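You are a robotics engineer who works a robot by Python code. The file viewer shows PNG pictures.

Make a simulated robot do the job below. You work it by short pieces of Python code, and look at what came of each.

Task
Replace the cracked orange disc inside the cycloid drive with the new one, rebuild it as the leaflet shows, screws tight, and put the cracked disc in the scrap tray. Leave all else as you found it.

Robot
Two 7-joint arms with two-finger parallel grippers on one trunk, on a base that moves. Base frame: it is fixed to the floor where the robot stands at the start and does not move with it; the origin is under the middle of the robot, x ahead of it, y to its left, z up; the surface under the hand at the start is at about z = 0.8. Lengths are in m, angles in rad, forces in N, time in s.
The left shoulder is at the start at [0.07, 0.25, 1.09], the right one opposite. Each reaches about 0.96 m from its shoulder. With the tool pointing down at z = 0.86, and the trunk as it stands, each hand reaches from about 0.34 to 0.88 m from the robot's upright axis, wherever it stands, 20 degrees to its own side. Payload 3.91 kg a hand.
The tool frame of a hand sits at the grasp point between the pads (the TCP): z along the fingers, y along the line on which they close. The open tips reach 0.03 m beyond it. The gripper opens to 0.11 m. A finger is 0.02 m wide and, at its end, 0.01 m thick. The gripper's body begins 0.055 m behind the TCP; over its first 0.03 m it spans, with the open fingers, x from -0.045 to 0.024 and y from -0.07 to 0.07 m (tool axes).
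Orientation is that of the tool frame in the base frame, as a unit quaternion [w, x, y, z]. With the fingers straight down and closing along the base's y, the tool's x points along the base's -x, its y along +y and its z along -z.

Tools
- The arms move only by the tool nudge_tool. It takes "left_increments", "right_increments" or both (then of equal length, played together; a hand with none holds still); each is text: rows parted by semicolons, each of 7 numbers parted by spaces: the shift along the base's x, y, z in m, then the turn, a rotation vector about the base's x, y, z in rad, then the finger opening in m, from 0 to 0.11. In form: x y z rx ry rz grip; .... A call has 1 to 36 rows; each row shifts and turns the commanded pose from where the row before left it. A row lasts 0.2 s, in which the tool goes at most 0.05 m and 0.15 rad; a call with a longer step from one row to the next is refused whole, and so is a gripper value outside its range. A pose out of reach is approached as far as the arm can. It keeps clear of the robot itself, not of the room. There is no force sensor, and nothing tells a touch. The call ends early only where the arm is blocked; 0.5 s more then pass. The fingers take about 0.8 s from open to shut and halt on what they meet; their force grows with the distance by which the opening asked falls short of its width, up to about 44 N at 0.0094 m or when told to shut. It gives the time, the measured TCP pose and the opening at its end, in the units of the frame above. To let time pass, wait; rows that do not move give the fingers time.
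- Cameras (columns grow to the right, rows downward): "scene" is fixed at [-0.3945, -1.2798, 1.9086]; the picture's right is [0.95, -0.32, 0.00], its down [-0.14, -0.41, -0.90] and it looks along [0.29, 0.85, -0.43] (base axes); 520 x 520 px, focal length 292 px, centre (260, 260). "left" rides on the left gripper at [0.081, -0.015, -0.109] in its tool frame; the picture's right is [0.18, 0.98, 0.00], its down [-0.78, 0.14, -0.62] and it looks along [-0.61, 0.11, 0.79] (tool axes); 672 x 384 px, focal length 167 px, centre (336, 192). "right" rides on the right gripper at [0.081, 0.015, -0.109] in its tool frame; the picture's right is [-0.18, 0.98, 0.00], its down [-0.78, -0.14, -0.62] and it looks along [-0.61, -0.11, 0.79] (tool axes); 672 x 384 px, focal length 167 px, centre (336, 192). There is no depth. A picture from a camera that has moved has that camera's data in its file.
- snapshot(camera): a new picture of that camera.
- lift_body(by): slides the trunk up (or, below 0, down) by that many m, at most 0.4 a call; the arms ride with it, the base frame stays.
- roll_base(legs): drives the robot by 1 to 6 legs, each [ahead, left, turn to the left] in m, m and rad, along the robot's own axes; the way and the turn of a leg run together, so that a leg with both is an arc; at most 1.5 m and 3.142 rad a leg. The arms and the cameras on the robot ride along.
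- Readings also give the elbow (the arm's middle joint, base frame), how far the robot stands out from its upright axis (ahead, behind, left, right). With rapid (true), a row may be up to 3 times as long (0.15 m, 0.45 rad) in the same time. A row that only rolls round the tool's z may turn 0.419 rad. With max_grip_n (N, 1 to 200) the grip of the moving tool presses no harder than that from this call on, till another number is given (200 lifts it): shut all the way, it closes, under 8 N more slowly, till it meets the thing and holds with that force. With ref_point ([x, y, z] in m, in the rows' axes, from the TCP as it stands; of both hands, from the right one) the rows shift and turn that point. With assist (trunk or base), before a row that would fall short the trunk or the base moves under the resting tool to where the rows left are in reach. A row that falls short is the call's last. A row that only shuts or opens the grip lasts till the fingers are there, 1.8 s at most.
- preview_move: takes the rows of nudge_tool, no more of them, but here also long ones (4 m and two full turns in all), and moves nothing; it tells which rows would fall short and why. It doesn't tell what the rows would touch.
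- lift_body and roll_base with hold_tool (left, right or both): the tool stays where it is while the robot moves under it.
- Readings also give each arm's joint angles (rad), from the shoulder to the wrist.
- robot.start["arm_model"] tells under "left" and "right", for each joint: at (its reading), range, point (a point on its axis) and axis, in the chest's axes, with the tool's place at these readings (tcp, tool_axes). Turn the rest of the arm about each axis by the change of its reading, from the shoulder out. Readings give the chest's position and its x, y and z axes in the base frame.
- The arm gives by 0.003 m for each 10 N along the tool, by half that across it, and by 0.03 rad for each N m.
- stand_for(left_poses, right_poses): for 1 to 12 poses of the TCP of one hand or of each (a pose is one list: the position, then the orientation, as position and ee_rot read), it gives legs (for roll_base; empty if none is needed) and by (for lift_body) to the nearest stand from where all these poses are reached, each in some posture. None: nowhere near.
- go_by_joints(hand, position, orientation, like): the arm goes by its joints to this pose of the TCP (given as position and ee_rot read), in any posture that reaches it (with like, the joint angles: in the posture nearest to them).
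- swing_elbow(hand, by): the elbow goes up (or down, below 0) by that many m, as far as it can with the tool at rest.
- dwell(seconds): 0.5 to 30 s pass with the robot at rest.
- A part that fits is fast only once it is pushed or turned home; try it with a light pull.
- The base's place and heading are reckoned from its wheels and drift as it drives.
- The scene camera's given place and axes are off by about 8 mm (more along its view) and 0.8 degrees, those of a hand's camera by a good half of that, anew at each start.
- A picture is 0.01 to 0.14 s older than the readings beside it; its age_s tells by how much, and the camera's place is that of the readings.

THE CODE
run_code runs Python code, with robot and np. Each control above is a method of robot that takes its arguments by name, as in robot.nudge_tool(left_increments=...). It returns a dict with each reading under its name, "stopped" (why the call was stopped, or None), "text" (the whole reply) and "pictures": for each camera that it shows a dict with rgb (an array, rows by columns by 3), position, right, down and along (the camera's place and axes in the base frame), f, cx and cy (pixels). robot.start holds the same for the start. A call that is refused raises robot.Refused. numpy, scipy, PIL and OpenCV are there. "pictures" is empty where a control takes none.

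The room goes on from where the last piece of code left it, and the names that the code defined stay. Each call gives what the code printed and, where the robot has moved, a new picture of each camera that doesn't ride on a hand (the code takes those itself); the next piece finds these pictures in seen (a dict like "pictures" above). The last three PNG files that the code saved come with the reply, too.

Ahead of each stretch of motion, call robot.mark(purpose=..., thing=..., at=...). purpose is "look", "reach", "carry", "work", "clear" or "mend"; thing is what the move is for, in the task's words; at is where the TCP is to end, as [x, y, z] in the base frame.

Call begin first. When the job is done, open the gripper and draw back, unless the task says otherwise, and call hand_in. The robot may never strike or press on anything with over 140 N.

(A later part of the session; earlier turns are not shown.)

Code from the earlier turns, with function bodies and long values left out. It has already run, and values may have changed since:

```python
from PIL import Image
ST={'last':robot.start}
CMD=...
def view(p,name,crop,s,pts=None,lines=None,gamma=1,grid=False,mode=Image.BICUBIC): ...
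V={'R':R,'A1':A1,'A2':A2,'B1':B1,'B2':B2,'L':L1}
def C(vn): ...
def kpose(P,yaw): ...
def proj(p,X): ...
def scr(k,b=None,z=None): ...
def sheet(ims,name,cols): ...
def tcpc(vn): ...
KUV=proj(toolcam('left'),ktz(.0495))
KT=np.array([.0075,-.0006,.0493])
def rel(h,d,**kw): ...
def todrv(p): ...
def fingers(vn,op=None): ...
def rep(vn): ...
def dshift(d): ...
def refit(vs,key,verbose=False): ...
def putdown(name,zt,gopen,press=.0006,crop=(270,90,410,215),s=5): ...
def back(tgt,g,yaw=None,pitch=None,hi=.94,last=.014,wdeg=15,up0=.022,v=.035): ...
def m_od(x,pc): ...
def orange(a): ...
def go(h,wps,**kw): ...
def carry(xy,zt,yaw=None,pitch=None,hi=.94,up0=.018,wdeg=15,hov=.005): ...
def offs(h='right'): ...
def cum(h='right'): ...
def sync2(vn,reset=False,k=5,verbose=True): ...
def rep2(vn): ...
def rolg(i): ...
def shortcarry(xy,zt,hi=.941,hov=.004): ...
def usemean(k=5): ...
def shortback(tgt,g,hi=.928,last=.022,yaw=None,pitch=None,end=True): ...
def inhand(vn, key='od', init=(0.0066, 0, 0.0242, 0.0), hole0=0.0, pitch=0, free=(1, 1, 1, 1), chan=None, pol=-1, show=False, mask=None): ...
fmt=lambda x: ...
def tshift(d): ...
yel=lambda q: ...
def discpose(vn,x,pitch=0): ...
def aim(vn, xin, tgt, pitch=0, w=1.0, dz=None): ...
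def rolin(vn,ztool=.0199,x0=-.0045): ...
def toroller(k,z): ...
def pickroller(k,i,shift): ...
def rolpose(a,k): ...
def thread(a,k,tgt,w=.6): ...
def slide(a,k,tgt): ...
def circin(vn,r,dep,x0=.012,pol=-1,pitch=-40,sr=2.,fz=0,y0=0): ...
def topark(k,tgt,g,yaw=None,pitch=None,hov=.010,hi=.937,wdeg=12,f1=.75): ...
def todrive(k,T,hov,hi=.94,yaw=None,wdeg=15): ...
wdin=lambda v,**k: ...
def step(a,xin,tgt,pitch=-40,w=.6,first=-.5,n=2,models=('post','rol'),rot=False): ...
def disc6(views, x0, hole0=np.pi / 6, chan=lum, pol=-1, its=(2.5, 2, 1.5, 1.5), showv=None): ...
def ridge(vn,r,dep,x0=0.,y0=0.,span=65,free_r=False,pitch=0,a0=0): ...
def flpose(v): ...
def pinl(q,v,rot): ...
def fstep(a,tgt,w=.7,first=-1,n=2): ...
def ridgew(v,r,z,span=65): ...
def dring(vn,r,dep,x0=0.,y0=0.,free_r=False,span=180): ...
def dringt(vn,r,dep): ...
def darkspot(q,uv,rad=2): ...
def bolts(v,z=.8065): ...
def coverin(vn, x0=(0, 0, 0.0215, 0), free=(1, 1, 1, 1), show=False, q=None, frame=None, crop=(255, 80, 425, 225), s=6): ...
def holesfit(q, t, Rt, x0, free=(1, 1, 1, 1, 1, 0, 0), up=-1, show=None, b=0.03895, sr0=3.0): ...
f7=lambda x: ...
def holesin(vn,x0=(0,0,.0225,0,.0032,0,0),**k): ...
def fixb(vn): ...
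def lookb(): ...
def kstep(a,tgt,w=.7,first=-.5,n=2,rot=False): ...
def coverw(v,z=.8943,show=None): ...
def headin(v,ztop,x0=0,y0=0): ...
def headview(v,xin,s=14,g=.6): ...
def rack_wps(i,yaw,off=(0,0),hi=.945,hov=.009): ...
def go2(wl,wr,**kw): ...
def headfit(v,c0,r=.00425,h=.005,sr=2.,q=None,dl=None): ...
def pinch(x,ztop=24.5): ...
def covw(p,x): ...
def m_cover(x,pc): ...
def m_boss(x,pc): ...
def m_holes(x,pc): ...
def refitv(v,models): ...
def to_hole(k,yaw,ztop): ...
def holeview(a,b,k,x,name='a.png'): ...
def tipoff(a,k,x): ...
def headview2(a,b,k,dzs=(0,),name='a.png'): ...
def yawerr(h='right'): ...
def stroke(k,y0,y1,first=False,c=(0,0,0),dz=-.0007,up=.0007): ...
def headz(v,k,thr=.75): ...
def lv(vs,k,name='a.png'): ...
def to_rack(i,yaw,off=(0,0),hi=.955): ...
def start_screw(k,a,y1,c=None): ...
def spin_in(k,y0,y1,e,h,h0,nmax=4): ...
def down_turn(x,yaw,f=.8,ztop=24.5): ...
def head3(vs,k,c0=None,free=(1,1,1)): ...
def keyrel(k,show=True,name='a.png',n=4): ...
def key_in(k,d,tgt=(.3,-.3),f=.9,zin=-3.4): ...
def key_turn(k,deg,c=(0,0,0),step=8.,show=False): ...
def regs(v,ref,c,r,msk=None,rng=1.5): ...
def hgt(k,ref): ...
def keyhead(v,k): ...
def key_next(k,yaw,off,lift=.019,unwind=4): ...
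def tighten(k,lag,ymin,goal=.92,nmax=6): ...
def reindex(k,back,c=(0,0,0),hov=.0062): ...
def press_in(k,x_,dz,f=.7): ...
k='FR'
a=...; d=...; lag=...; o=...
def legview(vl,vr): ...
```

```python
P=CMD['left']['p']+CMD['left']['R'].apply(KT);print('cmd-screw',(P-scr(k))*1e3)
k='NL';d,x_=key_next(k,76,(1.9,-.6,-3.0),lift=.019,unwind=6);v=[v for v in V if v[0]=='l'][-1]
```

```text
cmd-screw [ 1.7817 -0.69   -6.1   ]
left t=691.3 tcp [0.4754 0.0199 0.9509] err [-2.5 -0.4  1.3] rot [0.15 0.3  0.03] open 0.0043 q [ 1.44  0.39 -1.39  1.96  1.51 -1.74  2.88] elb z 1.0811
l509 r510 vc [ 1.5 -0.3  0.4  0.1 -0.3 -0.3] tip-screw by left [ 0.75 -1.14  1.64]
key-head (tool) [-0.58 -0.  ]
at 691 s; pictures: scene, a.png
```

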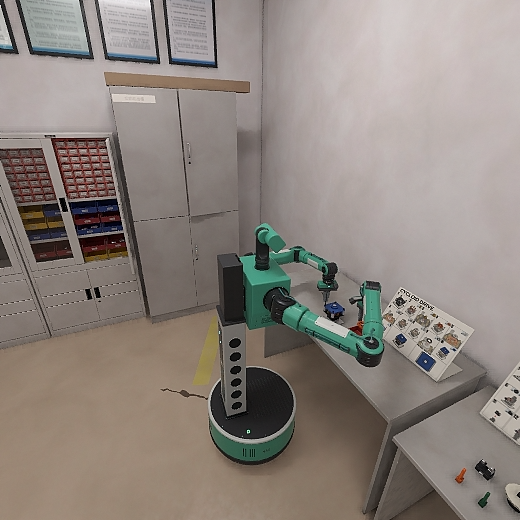

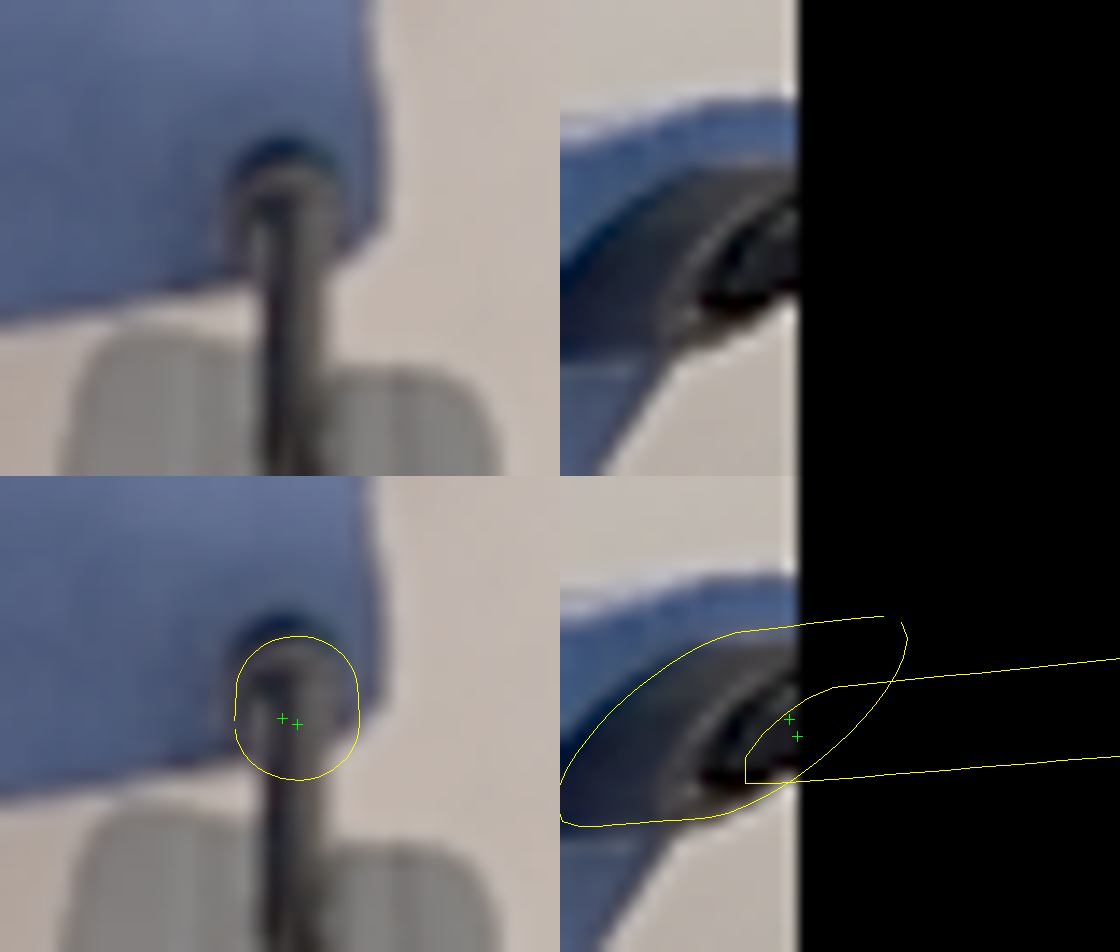

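```python
d=press_in(k,x_,-5.8)
v=[v for v in V if v[0]=='l'][-1];assert np.abs(keyhead(v,k)[0]-[-.3,-.25]).max()<1.2
robot.mark(purpose='work',thing='cover screw (tighten with hex key)',at=list(kpose(scr(k)-[0,0,.003],-100)['p']))
d,lag,o,a=key_turn(k,-260,(0,0,0),step=12);print(keyhead(a,k)[0]);keyrel(k);
```

```text
left t=692.2 tcp [0.4749 0.0195 0.949 ] err [-3.2 -0.5  5.2] rot [ 0.05 -0.08 -0.05] open 0.0043 q [ 1.44  0.39 -1.39  1.96  1.5  -1.74  2.88] elb z 1.0825
l511 r512 vc [ 2.3  0.1  0.7  0.2 -0.4 -0.3] tip-screw by left [ 1.28 -1.17  0.09]
key-head (tool) [-2.39 -2.95] lag [ 0.    0.   -0.06]
Traceback (most recent call last):
  File "code274", line 2, in <module>
    v=[v for v in V if v[0]=='l'][-1];assert np.abs(keyhead(v,k)[0]-[-.3,-.25]).max()<1.2
                                             ^^^^^^^^^^^^^^^^^^^^^^^^^^^^^^^^^^^^^^^^^^^^
AssertionError
at 692 s; pictures: scene, a.png
```

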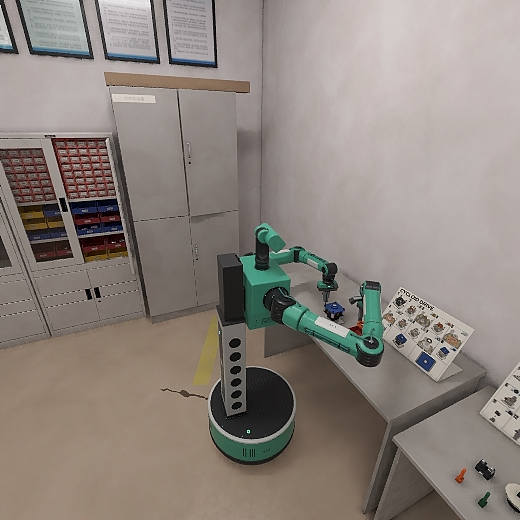

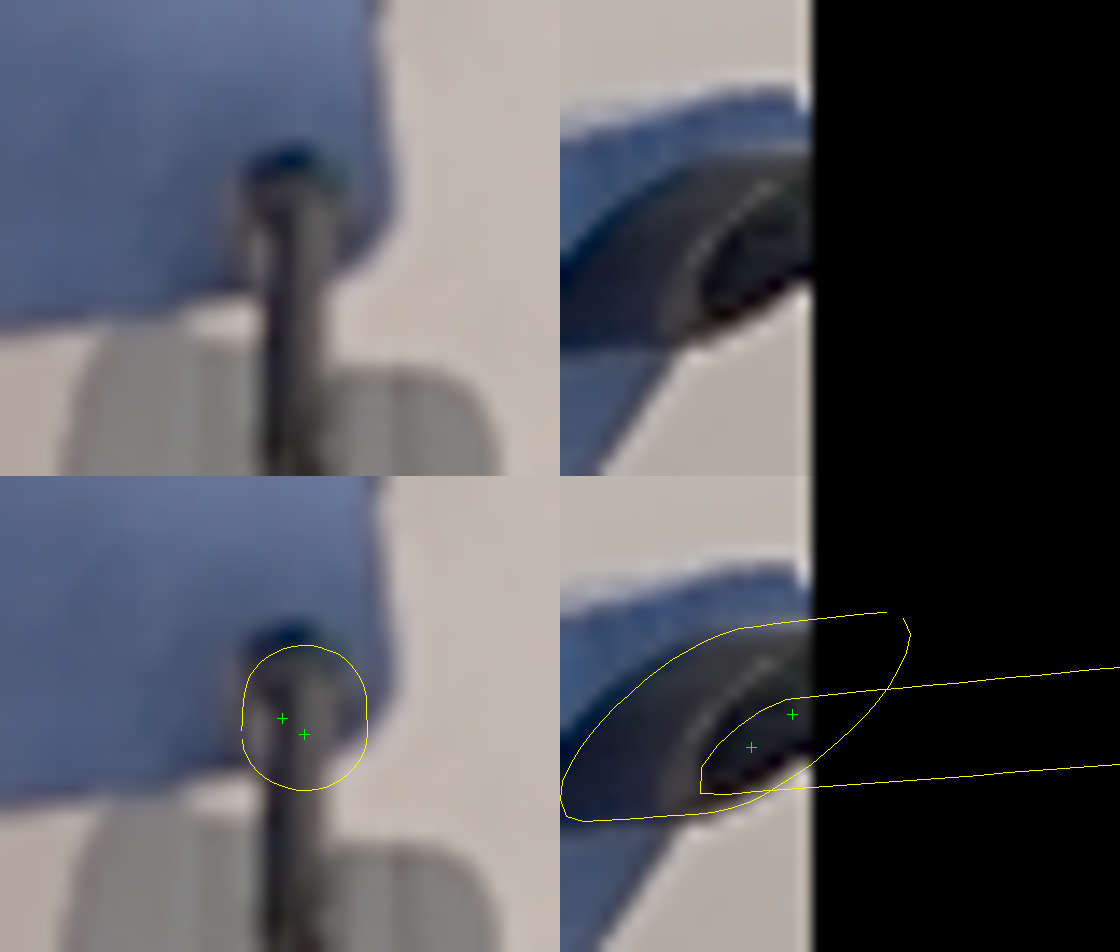

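```python
robot.mark(purpose='work',thing='cover screw (tighten with hex key)',at=list(kpose(scr(k)-[0,0,.003],-100)['p']))
d,lag,o,a=key_turn(k,-260,(0,-.2,0),step=12);print(keyhead(a,k)[0]);keyrel(k);
```

```text
l513 t 697.0 yaw -184 tip [-0.4 -1.3 -2.3] zerr 3.7 lag [0.36 0.56 0.33] [0.31 0.31 0.26] open 0.0043 q7 -1.627
[-0.9114 -0.1038]
l514 r515 vc [ 0.3 -0.7  0.3 -0.2 -0.2 -0.4] tip-screw by left [-0.44 -1.27 -2.25]
at 697 s; pictures: scene, a.png
```

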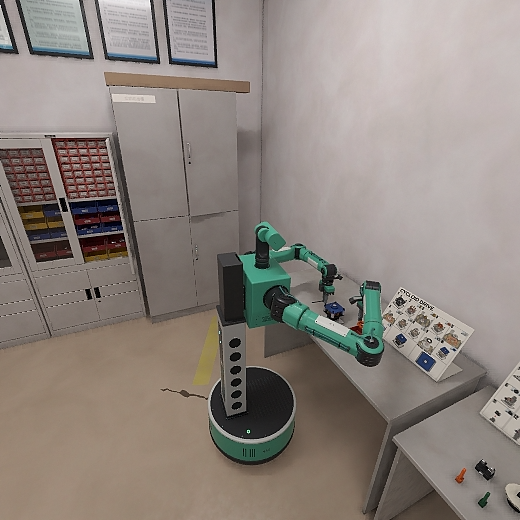

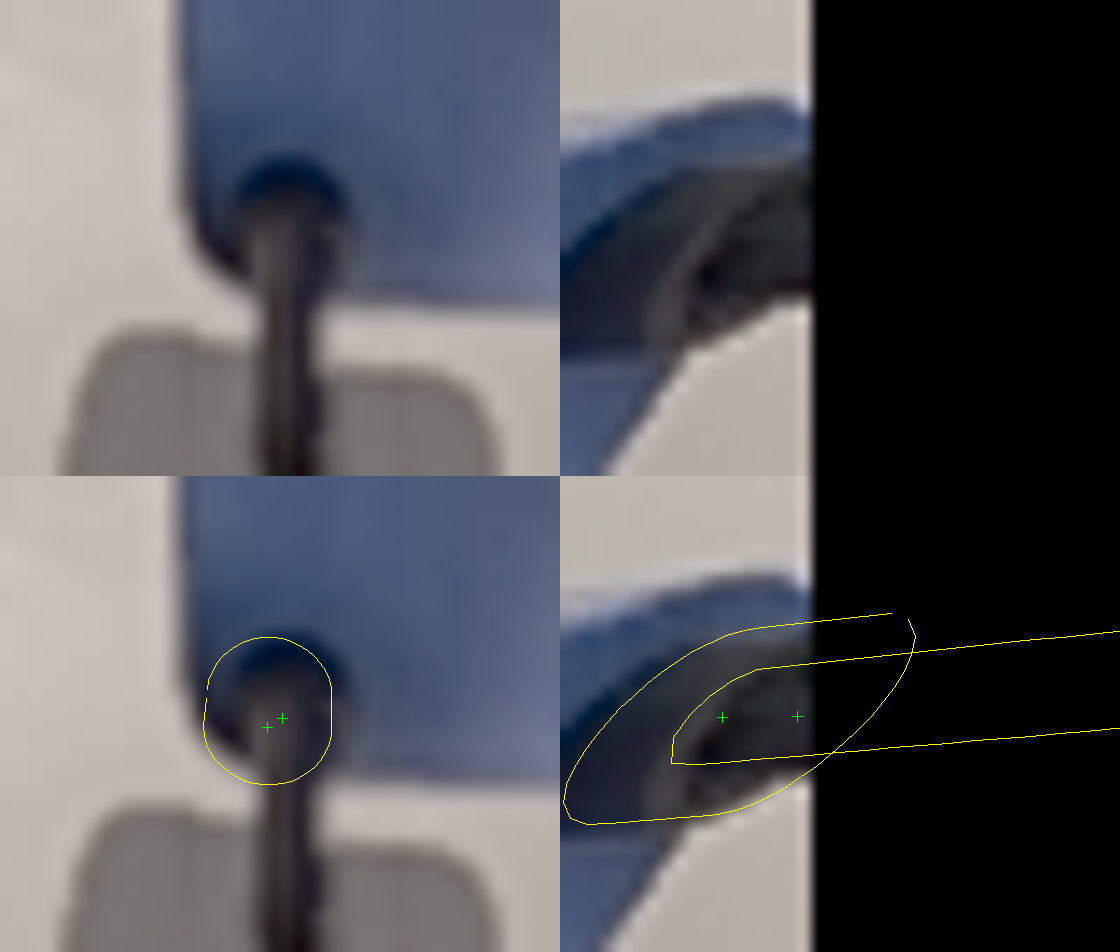

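```python
d,lag,o,a=key_turn(k,-72,(0,0,0),step=8.4)
if lag<.95: d,x_=reindex(k,184,(0,0,0))
```

```text
l516 t 699.2 yaw -256 tip [ 0.4 -0.7 -2.7] zerr 3.2 lag [0.37 0.29 0.38] [0.43 0.25 0.27] open 0.0043 q7 -2.902
left t=701.7 tcp [0.4783 0.0036 0.9532] err [-1.4 -1.9  3.2] rot [ 0.13  0.12 -0.05] open 0.0043 q [ 1.48  0.36 -1.44  1.93  1.52 -1.7   0.3 ] elb z 1.1034
l517 r518 vc [ 0.8  0.2  0.1  0.  -0.2 -0. ] tip-screw by left [ 1.37 -2.61  3.67]
key-head (tool) [-2.37 -0.32]
at 702 s; pictures: scene, a.png
```

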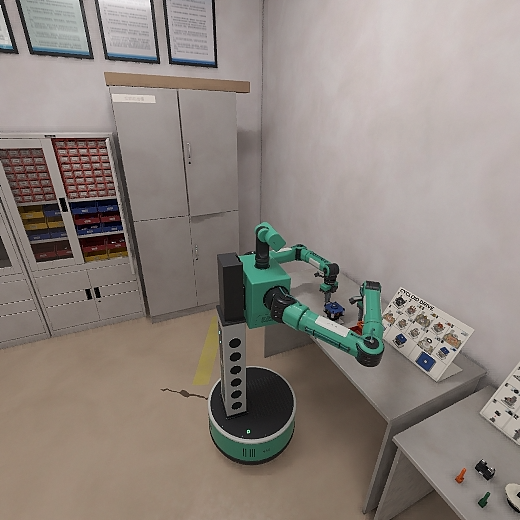

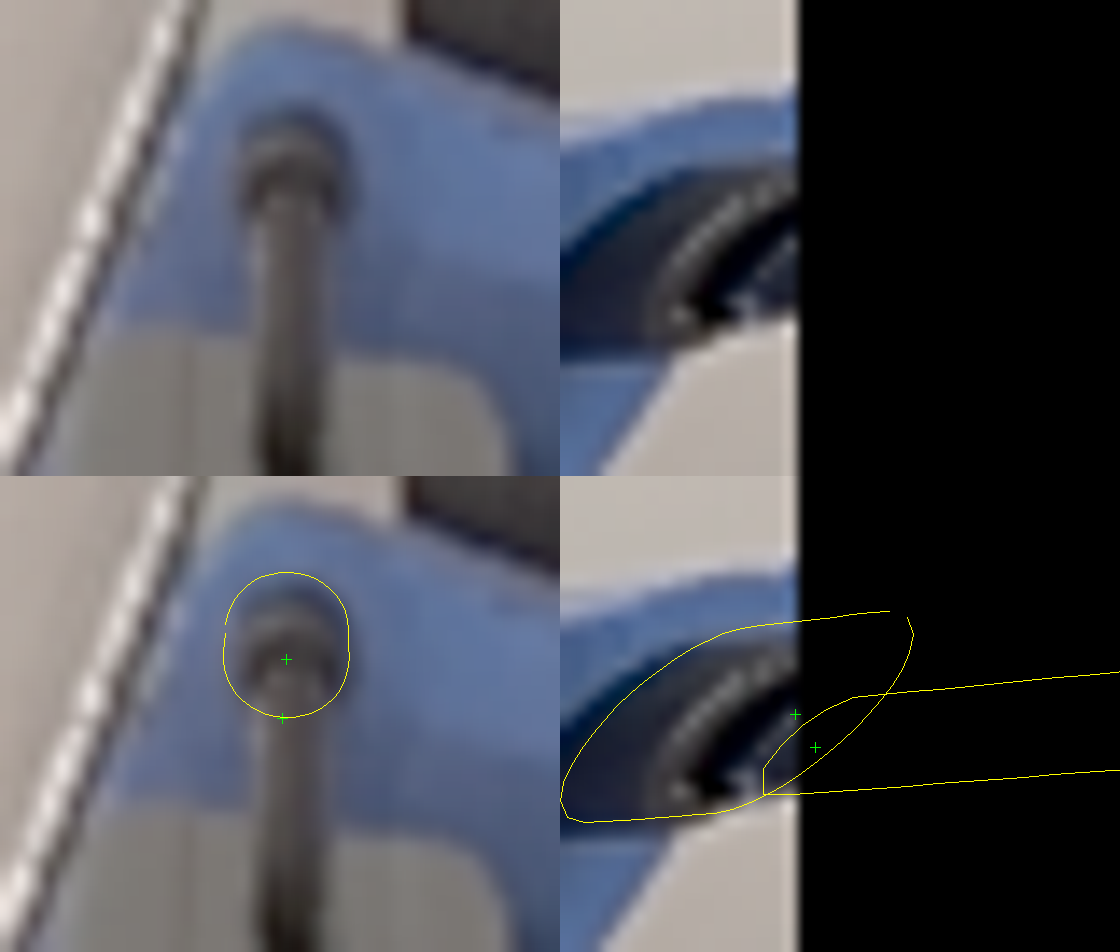

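```python
c=CMD['left']['R'].apply(np.r_[(np.array([-.3,-.25])-x_)*.6,0]);go('left',[rel('left',[c[0],c[1],-1.6],n=1),dict(n=1)])
d=keyrel(k,name='b.png');v=[v for v in V if v[0]=='l'][-1];x_=keyhead(v,k)[0];print(x_)
if np.abs(x_-[-.3,-.25]).max()<1.3:
    d=press_in(k,x_,-4.8)
```

```text
left t=702.2 tcp [0.4781 0.0051 0.9513] err [-1.3 -1.6  2.9] rot [ 0.02  0.04 -0.05] open 0.0043 q [ 1.48  0.36 -1.44  1.93  1.52 -1.7   0.3 ] elb z 1.0957
l519 r520 vc [ 0.2  0.1  0.4 -0.  -0.1 -0. ] tip-screw by left [ 0.52 -1.23  2.12]
[-0.3112 -0.1398]
left t=703.1 tcp [0.4775 0.0049 0.9455] err [-1.8 -1.7  1.9] rot [-0.01  0.1  -0.14] open 0.0043 q [ 1.47  0.36 -1.44  1.93  1.51 -1.69  0.3 ] elb z 1.0976
l521 r522 vc [ 1.6 -0.4  0.7 -0.1 -0.4 -0. ] tip-screw by left [ 1.39 -1.98 -3.31]
key-head (tool) [-1.4 -0.2] lag [ 0.07  0.09 -0.02]
at 703 s; pictures: scene, b.png, a.png
```

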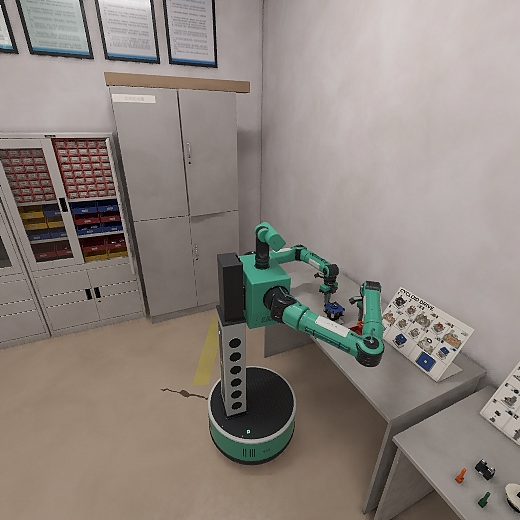

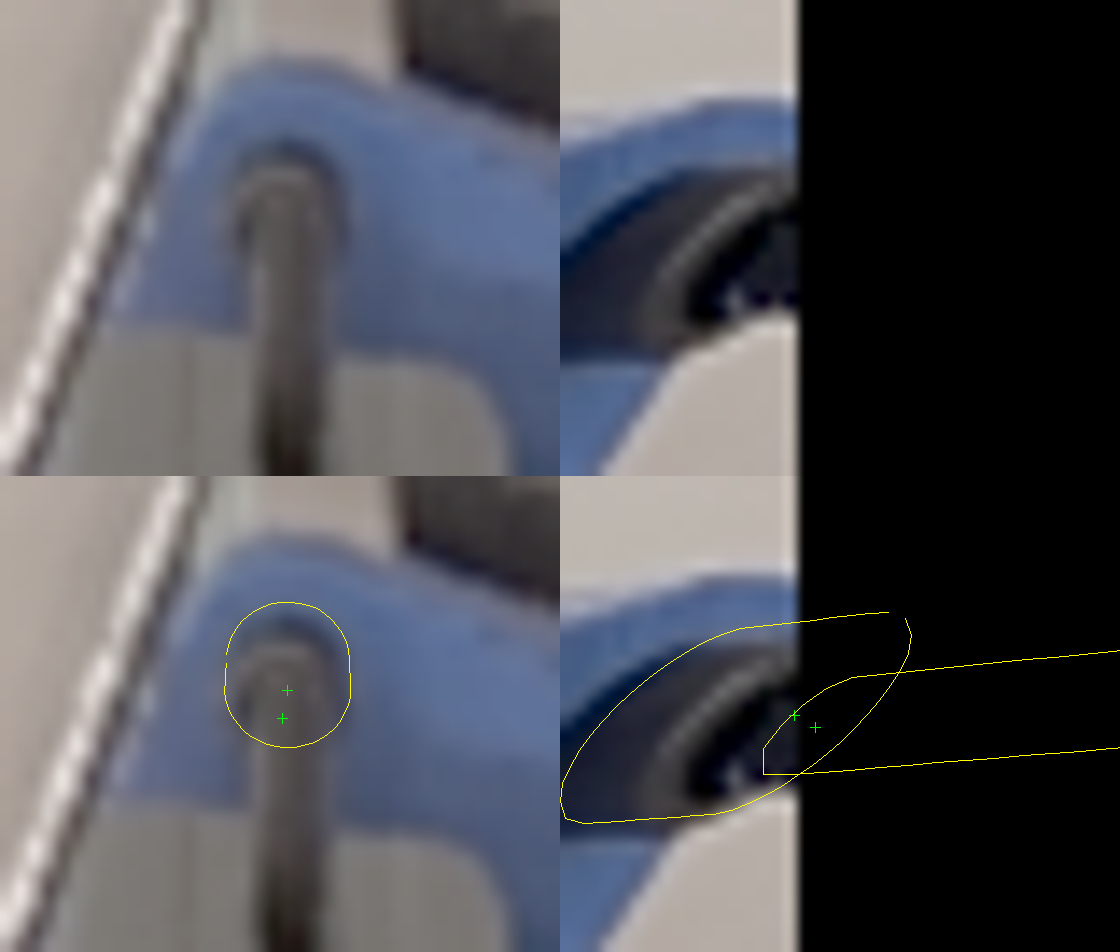

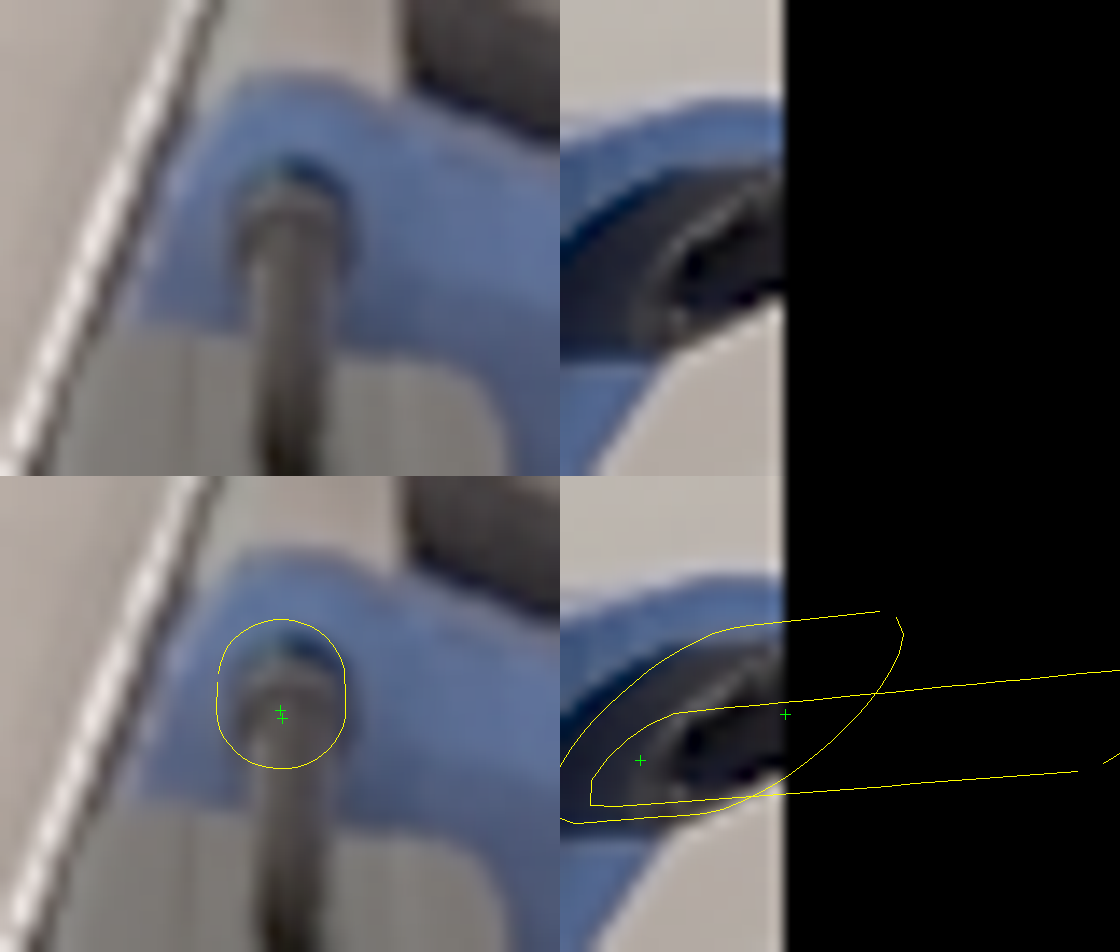

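```python
d,lag,o,a=key_turn(k,-60,(0,0,0),step=7.6);lag=.5*(lag+yawerr('left')[2])
for i in range(4):
    if lag>1.0 or o>.0046 or d[2]>-.001: break
    d,lag,o,a=key_turn(k,-round(np.clip((1.1-lag)/.0105,12,40)),(0,0,0),step=7);lag=.5*(lag+yawerr('left')[2])
keyrel(k);
```

```text
l523 t 705.2 yaw -132 tip [-0.1 -1.9 -3. ] zerr 4.5 lag [ 0.15 -0.06  0.31] [0.16 0.06 0.34] open 0.0044 q7 -0.717
l524 t 706.7 yaw -172 tip [-0.4 -1.2 -2.1] zerr 4.5 lag [0.34 0.02 0.83] [ 0.45 -0.04  0.58] open 0.0043 q7 -1.405
l525 t 708.2 yaw -210 tip [-0.2 -0.9 -2.2] zerr 2.6 lag [ 0.22 -0.06  1.29] [ 0.36 -0.03  1.26] open 0.0047 q7 -2.065
l526 r527 vc [ 0.3 -1.5  1.1 -0.3  0.  -0.3] tip-screw by left [-0.18 -0.87 -2.16]
at 708 s; pictures: scene, a.png
```

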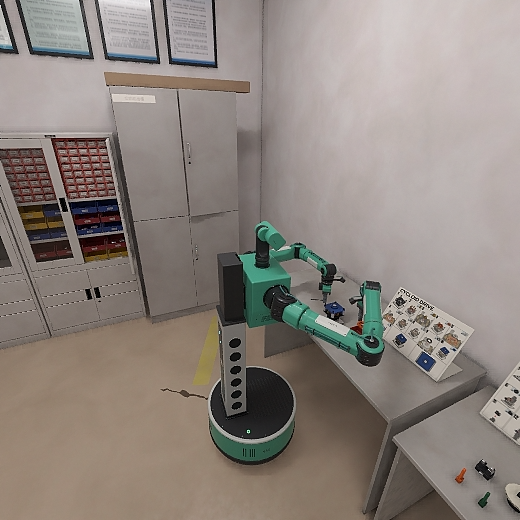

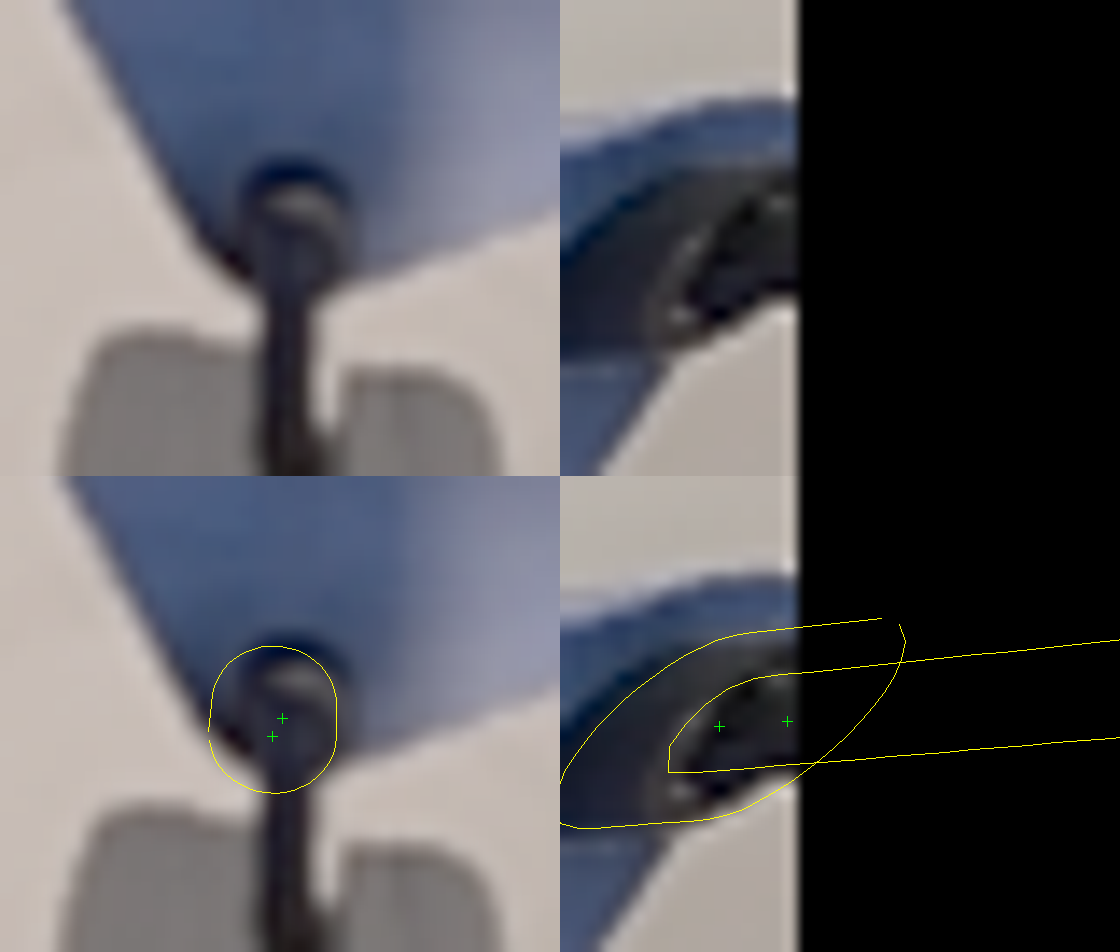

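```python
k='FL';d,x_=key_next(k,25,(2.2,-.4,-3.2),lift=.012,unwind=7)
```

```text
left t=711.6 tcp [0.5591 0.0232 0.9502] err [-2.  -1.4  0.8] rot [ 0.34  0.16 -0.22] open 0.0045 q [ 1.47  0.37 -1.43  1.71  1.49 -1.69  1.76] elb z 1.1035
l528 r529 vc [ 1.2 -0.8  1.  -0.2 -0.2 -0.5] tip-screw by left [ 1.28 -2.33  1.62]
key-head (tool) [-0.77 -1.14]
at 712 s; pictures: scene, a.png
```

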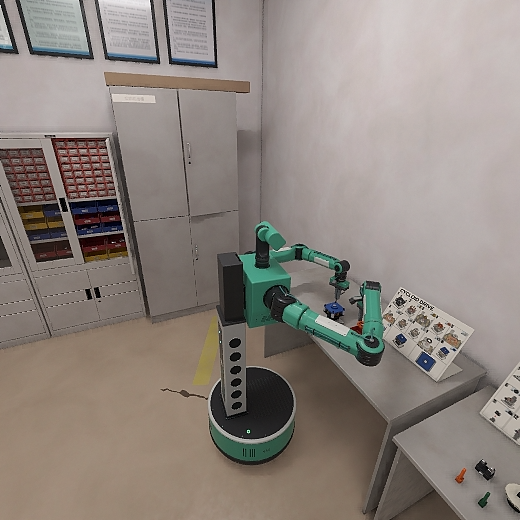

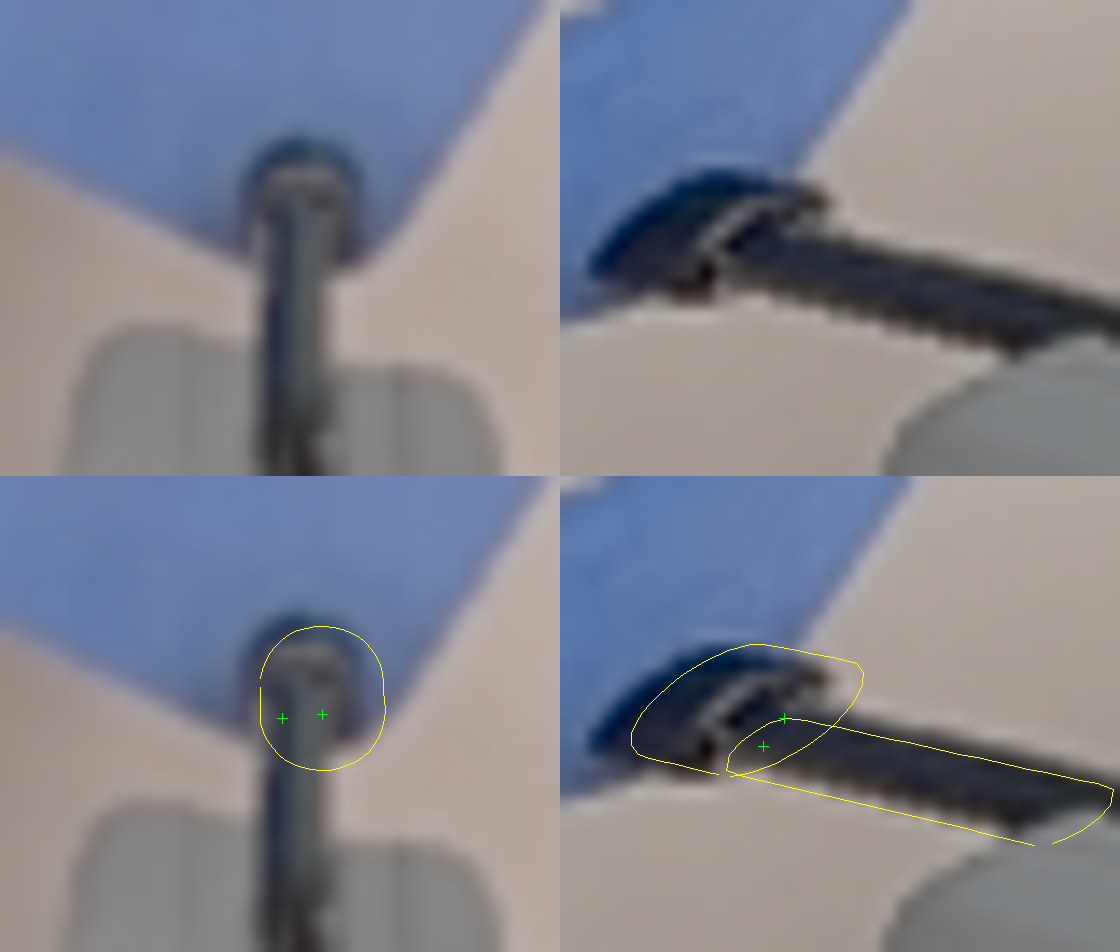

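```python
d=press_in(k,x_,-6.0)
robot.mark(purpose='work',thing='cover screw (tighten with hex key)',at=list(kpose(scr(k)-[0,0,.003],0)['p']))
if d[2]<-.0015:
    d,lag,o,a=key_turn(k,-26,(0,0,0),step=6.6);keyrel(k,name='b.png')
```

```text
left t=712.6 tcp [0.56   0.0229 0.9485] err [-0.5 -2.1  5.1] rot [ 0.37 -0.03  0.3 ] open 0.0045 q [ 1.47  0.37 -1.43  1.71  1.48 -1.69  1.78] elb z 1.1019
l530 r531 vc [-0.   0.3  0.4  0.1  0.  -0.5] tip-screw by left [ 1.18 -1.54 -0.64]
key-head (tool) [-0.93 -0.16] lag [ 0.36 -0.04  0.29]
at 713 s; pictures: scene, a.png
```

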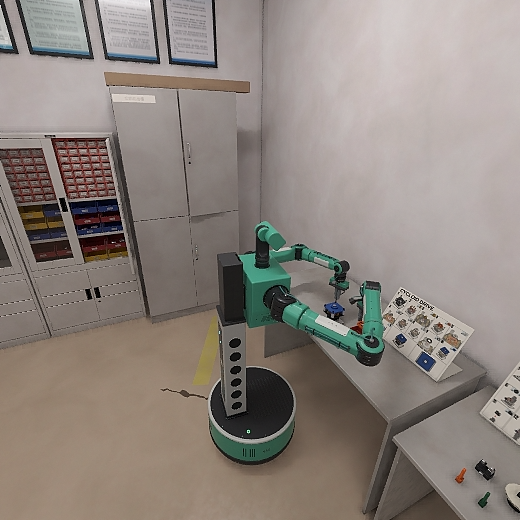

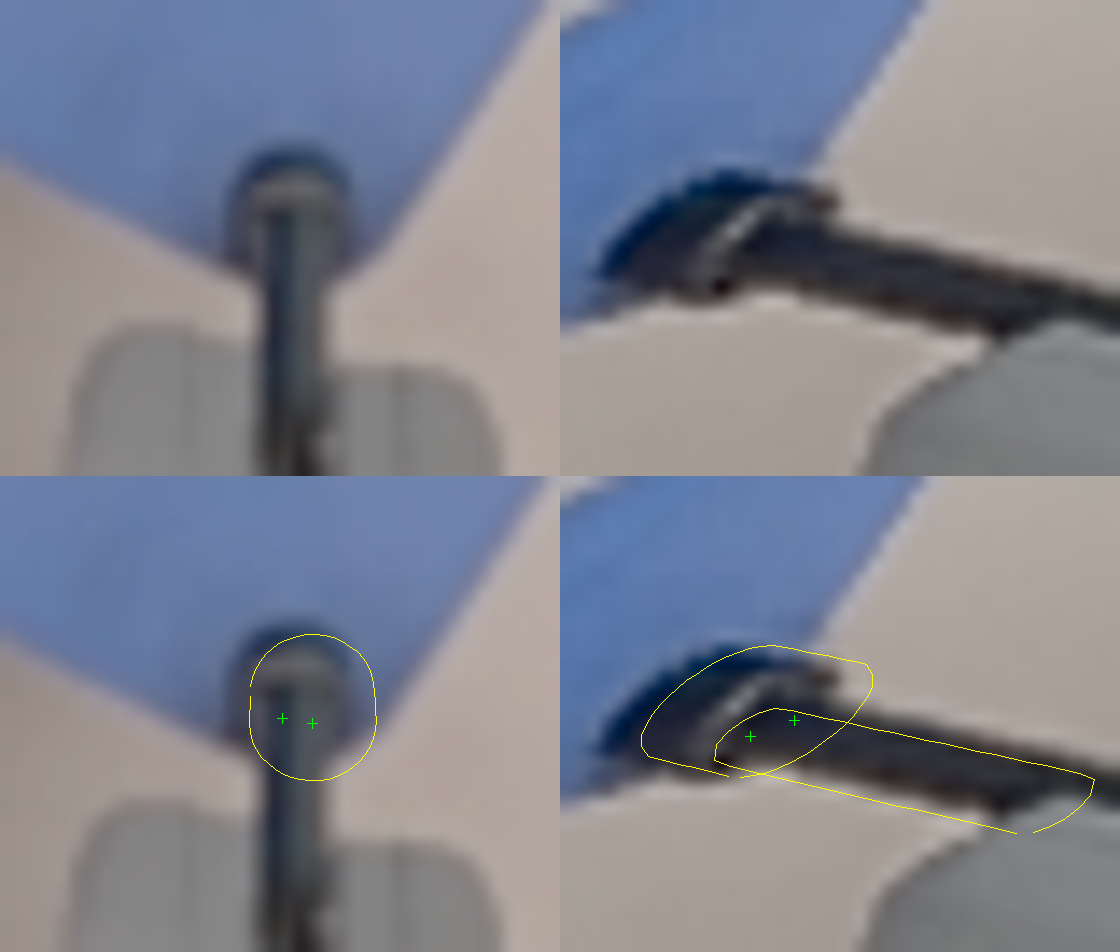

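```python
d,lag,o,a=key_turn(k,4,(-.3,0,0),step=4.1)
if d[2]<-.0012:
    d,lag,o,a=key_turn(k,-29,(0,0,0),step=6)
keyrel(k);
```

```text
l532 t 713.2 yaw 29 tip [ 1.3 -1.3 -3.2] zerr 3.2 lag [ 0.09 -0.33  0.18] [-0.09 -0.26  0.2 ] open 0.0045 q7 1.843
l533 t 714.6 yaw 0 tip [-0.5  0.3 -2.8] zerr 2.9 lag [-0.23  0.    1.6 ] [-0.08  0.05  1.59] open 0.009 q7 1.36
l534 r535 vc [ 0.6 -1.2  0.6 -0.2 -0.2 -0.5] tip-screw by left [-0.53  0.25 -2.81]
at 715 s; pictures: scene, a.png
```

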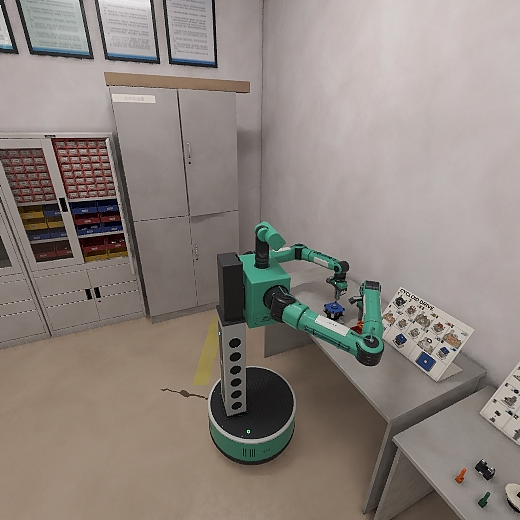

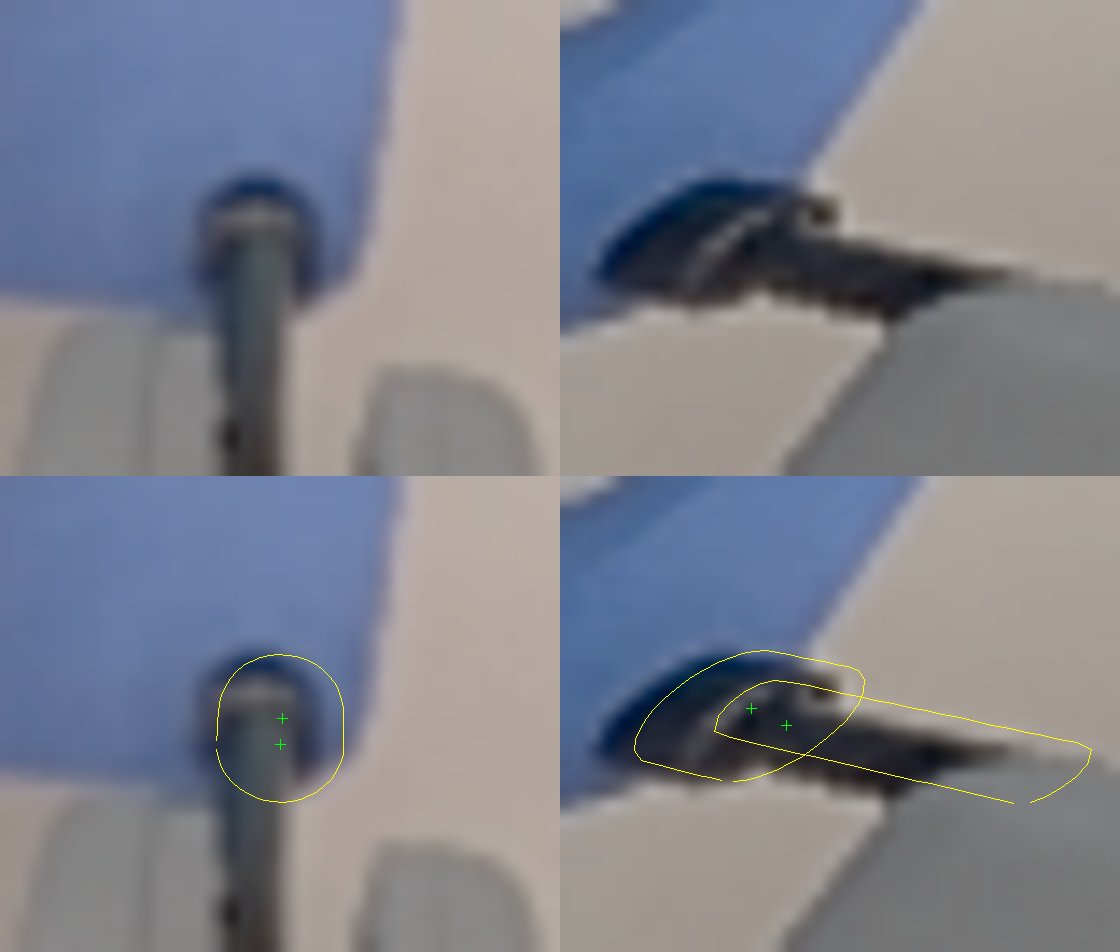

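```python
d,lag,o,a=key_turn(k,17,(0,0,0),step=6);keyrel(k)
sheet([np.array(view(V[v],None,(306,130,366,215),8,gamma=.6,pts=[KUV])) for v in('l532','l534',a)],'b.png',3)
```

```text
l536 t 715.6 yaw 17 tip [-1.  -2.1 -2.9] zerr 3.9 lag [-0.03  0.23  0.36] [-0.01  0.15  0.4 ] open 0.0046 q7 1.635
l537 r538 vc [ 0.8 -0.8  0.5 -0.2 -0.1 -0.7] tip-screw by left [-1.   -2.13 -2.84]
at 716 s; pictures: scene, a.png, b.png
```

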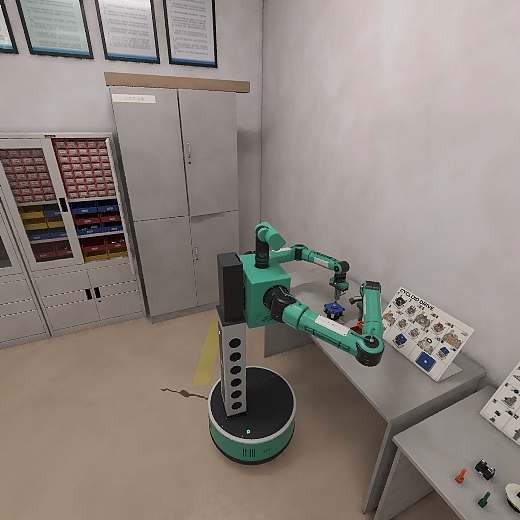

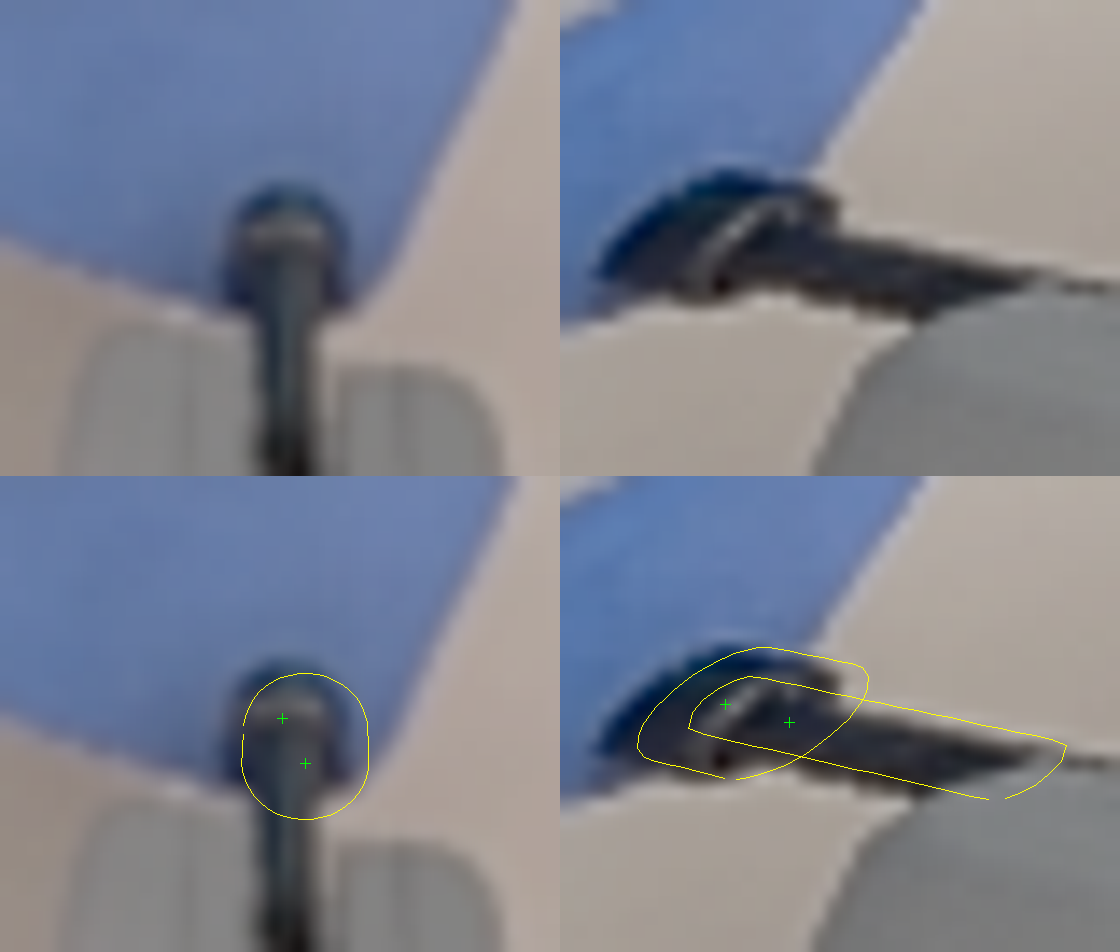

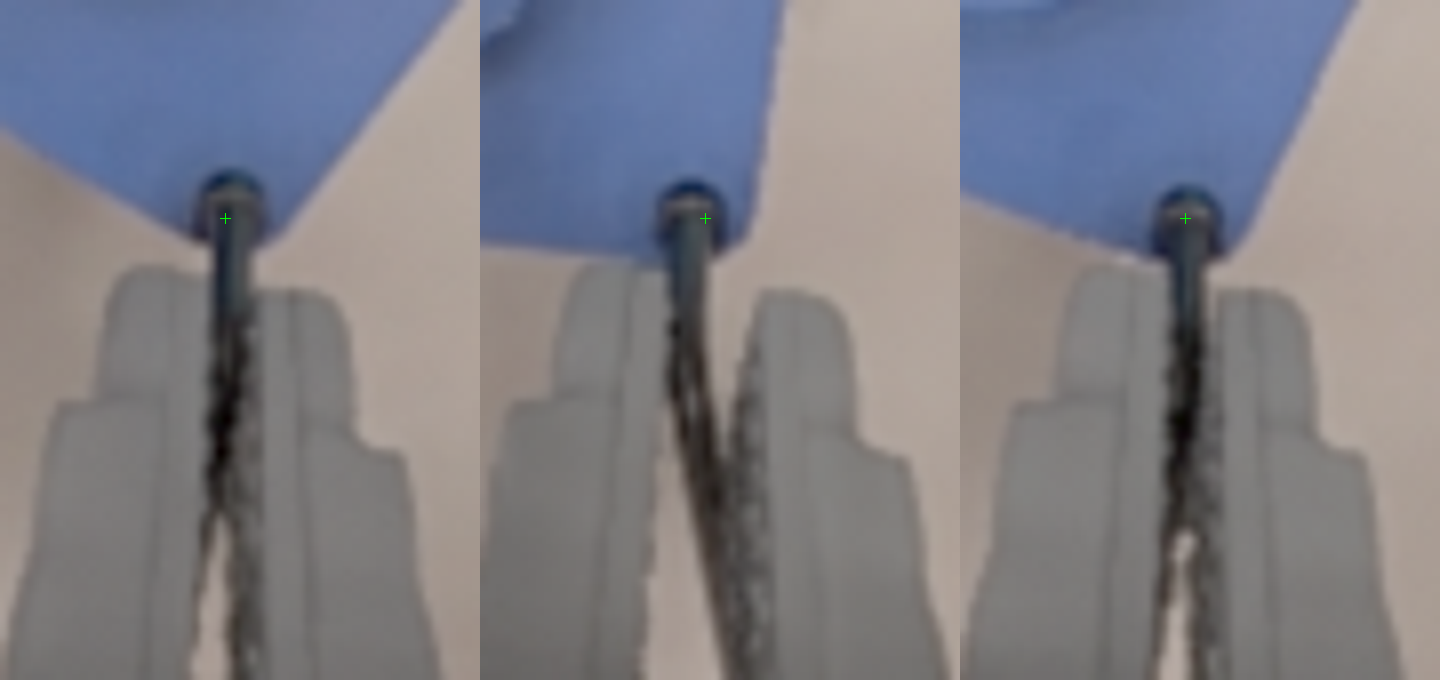

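```python
for v in('l532','l536','l537'): print(v,keyhead(v,'FL'))
print('cmd tip (old KT) - screw',(CMD['left']['p']+CMD['left']['R'].apply(KT)-scr('FL'))*1e3)
def legview(vl,vr,KT_=None):
    KT_=KT if KT_ is None else KT_
    t,Rt=tcpc(vl);q=C(vr);u=proj(q,t+Rt.apply([-.03,0,.02])).astype(int)
    return np.array(view(q,None,(u[0]-60,u[1]-50,u[0]+50,u[1]+50),8,gamma=.7,lines=[proj(q,t+Rt.apply(np.array([KT_,[KT_[0],KT_[1],.0175],[KT_[0]-.092,KT_[1],.0175]])))]))
sheet([legview('l530','r531'),legview('l537','r538')],'a.png',2)
```

```text
l532 (array([-1.1938, -0.3125]), array([ 1.3091, -1.3357, -3.1799]), np.float64(29.169130560821806))
l536 (array([ 1.1113, -0.2897]), array([-0.9943, -2.1383, -2.8675]), np.float64(17.362740248686748))
l537 (array([ 1.11  , -0.2939]), array([-0.9994, -2.1252, -2.8429]), np.float64(17.362713482668354))
cmd tip (old KT) - screw [ 1.3397  0.0237 -6.2   ]
at 716 s; pictures: a.png
```

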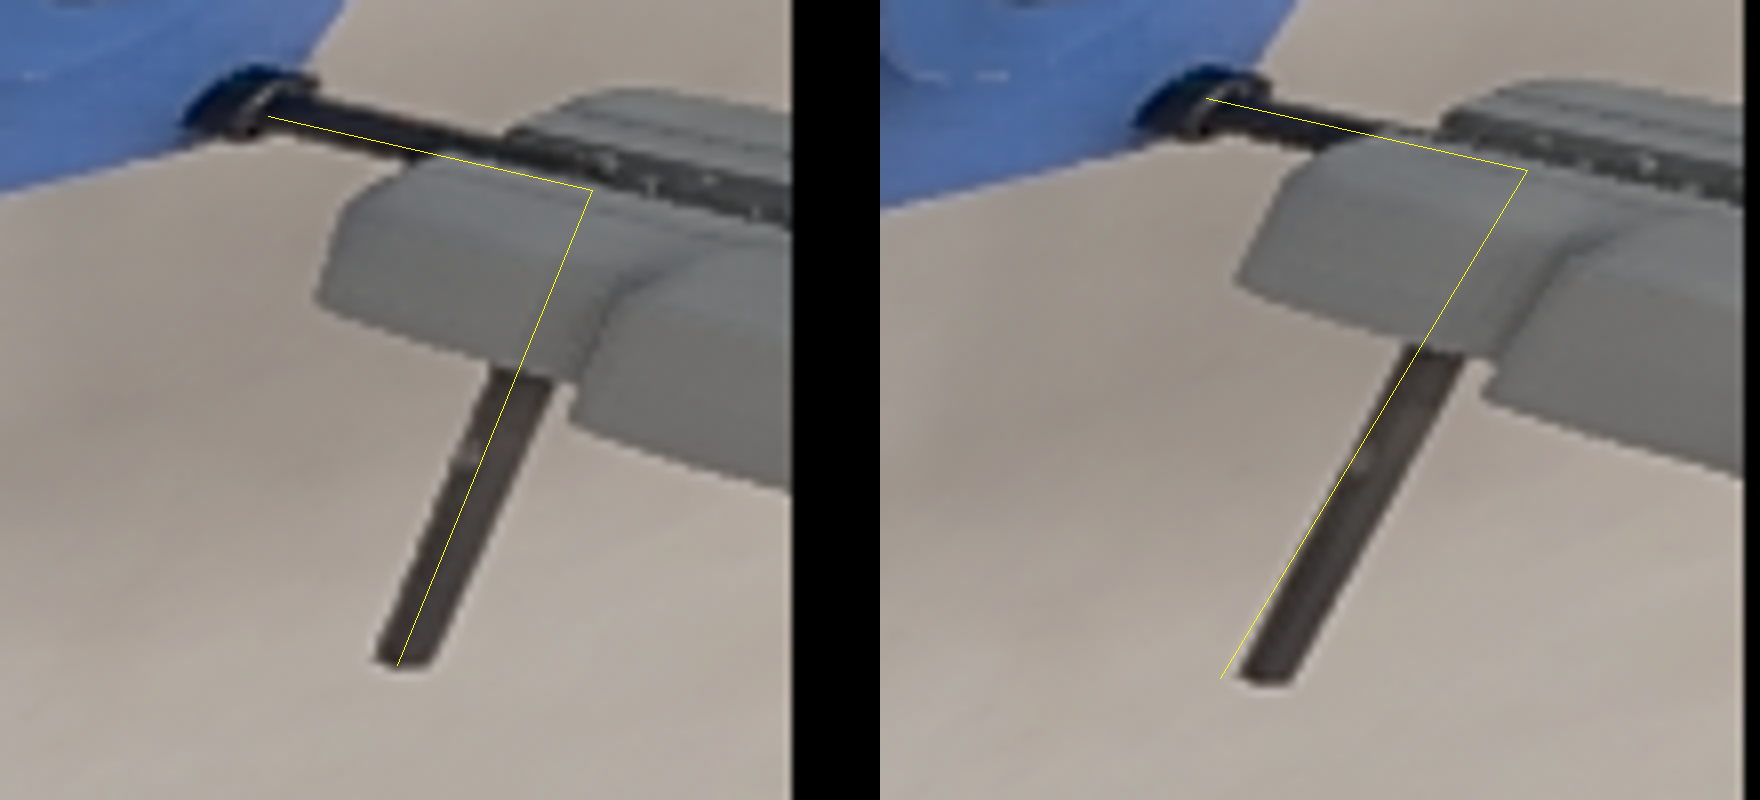

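```python
KT0=KT.copy();KT[0]=.0061
k='FR';d,x_=key_next(k,8,(2.0,-.3,-3.0),lift=.012,unwind=4);v=[v for v in V if v[0]=='l'][-1];w=[v for v in V if v[0]=='r'][-1];Image.fromarray(legview(v,w)).save('b.png')
```

```text
left t=717.7 tcp [ 0.5658 -0.0567  0.953 ] err [-2.3 -1.6  3.4] rot [ 0.27  0.09 -0.1 ] open 0.0042 q [ 1.5   0.18 -1.45  1.55  1.49 -1.68  1.5 ] elb z 1.1066
l539 r540 vc [ 1.2  0.5 -1.6  0.  -0.2 -0.4] tip-screw by left [ 0.86 -1.25  1.8 ]
key-head (tool) [-0.66 -0.53]
at 718 s; pictures: scene, a.png, b.png
```

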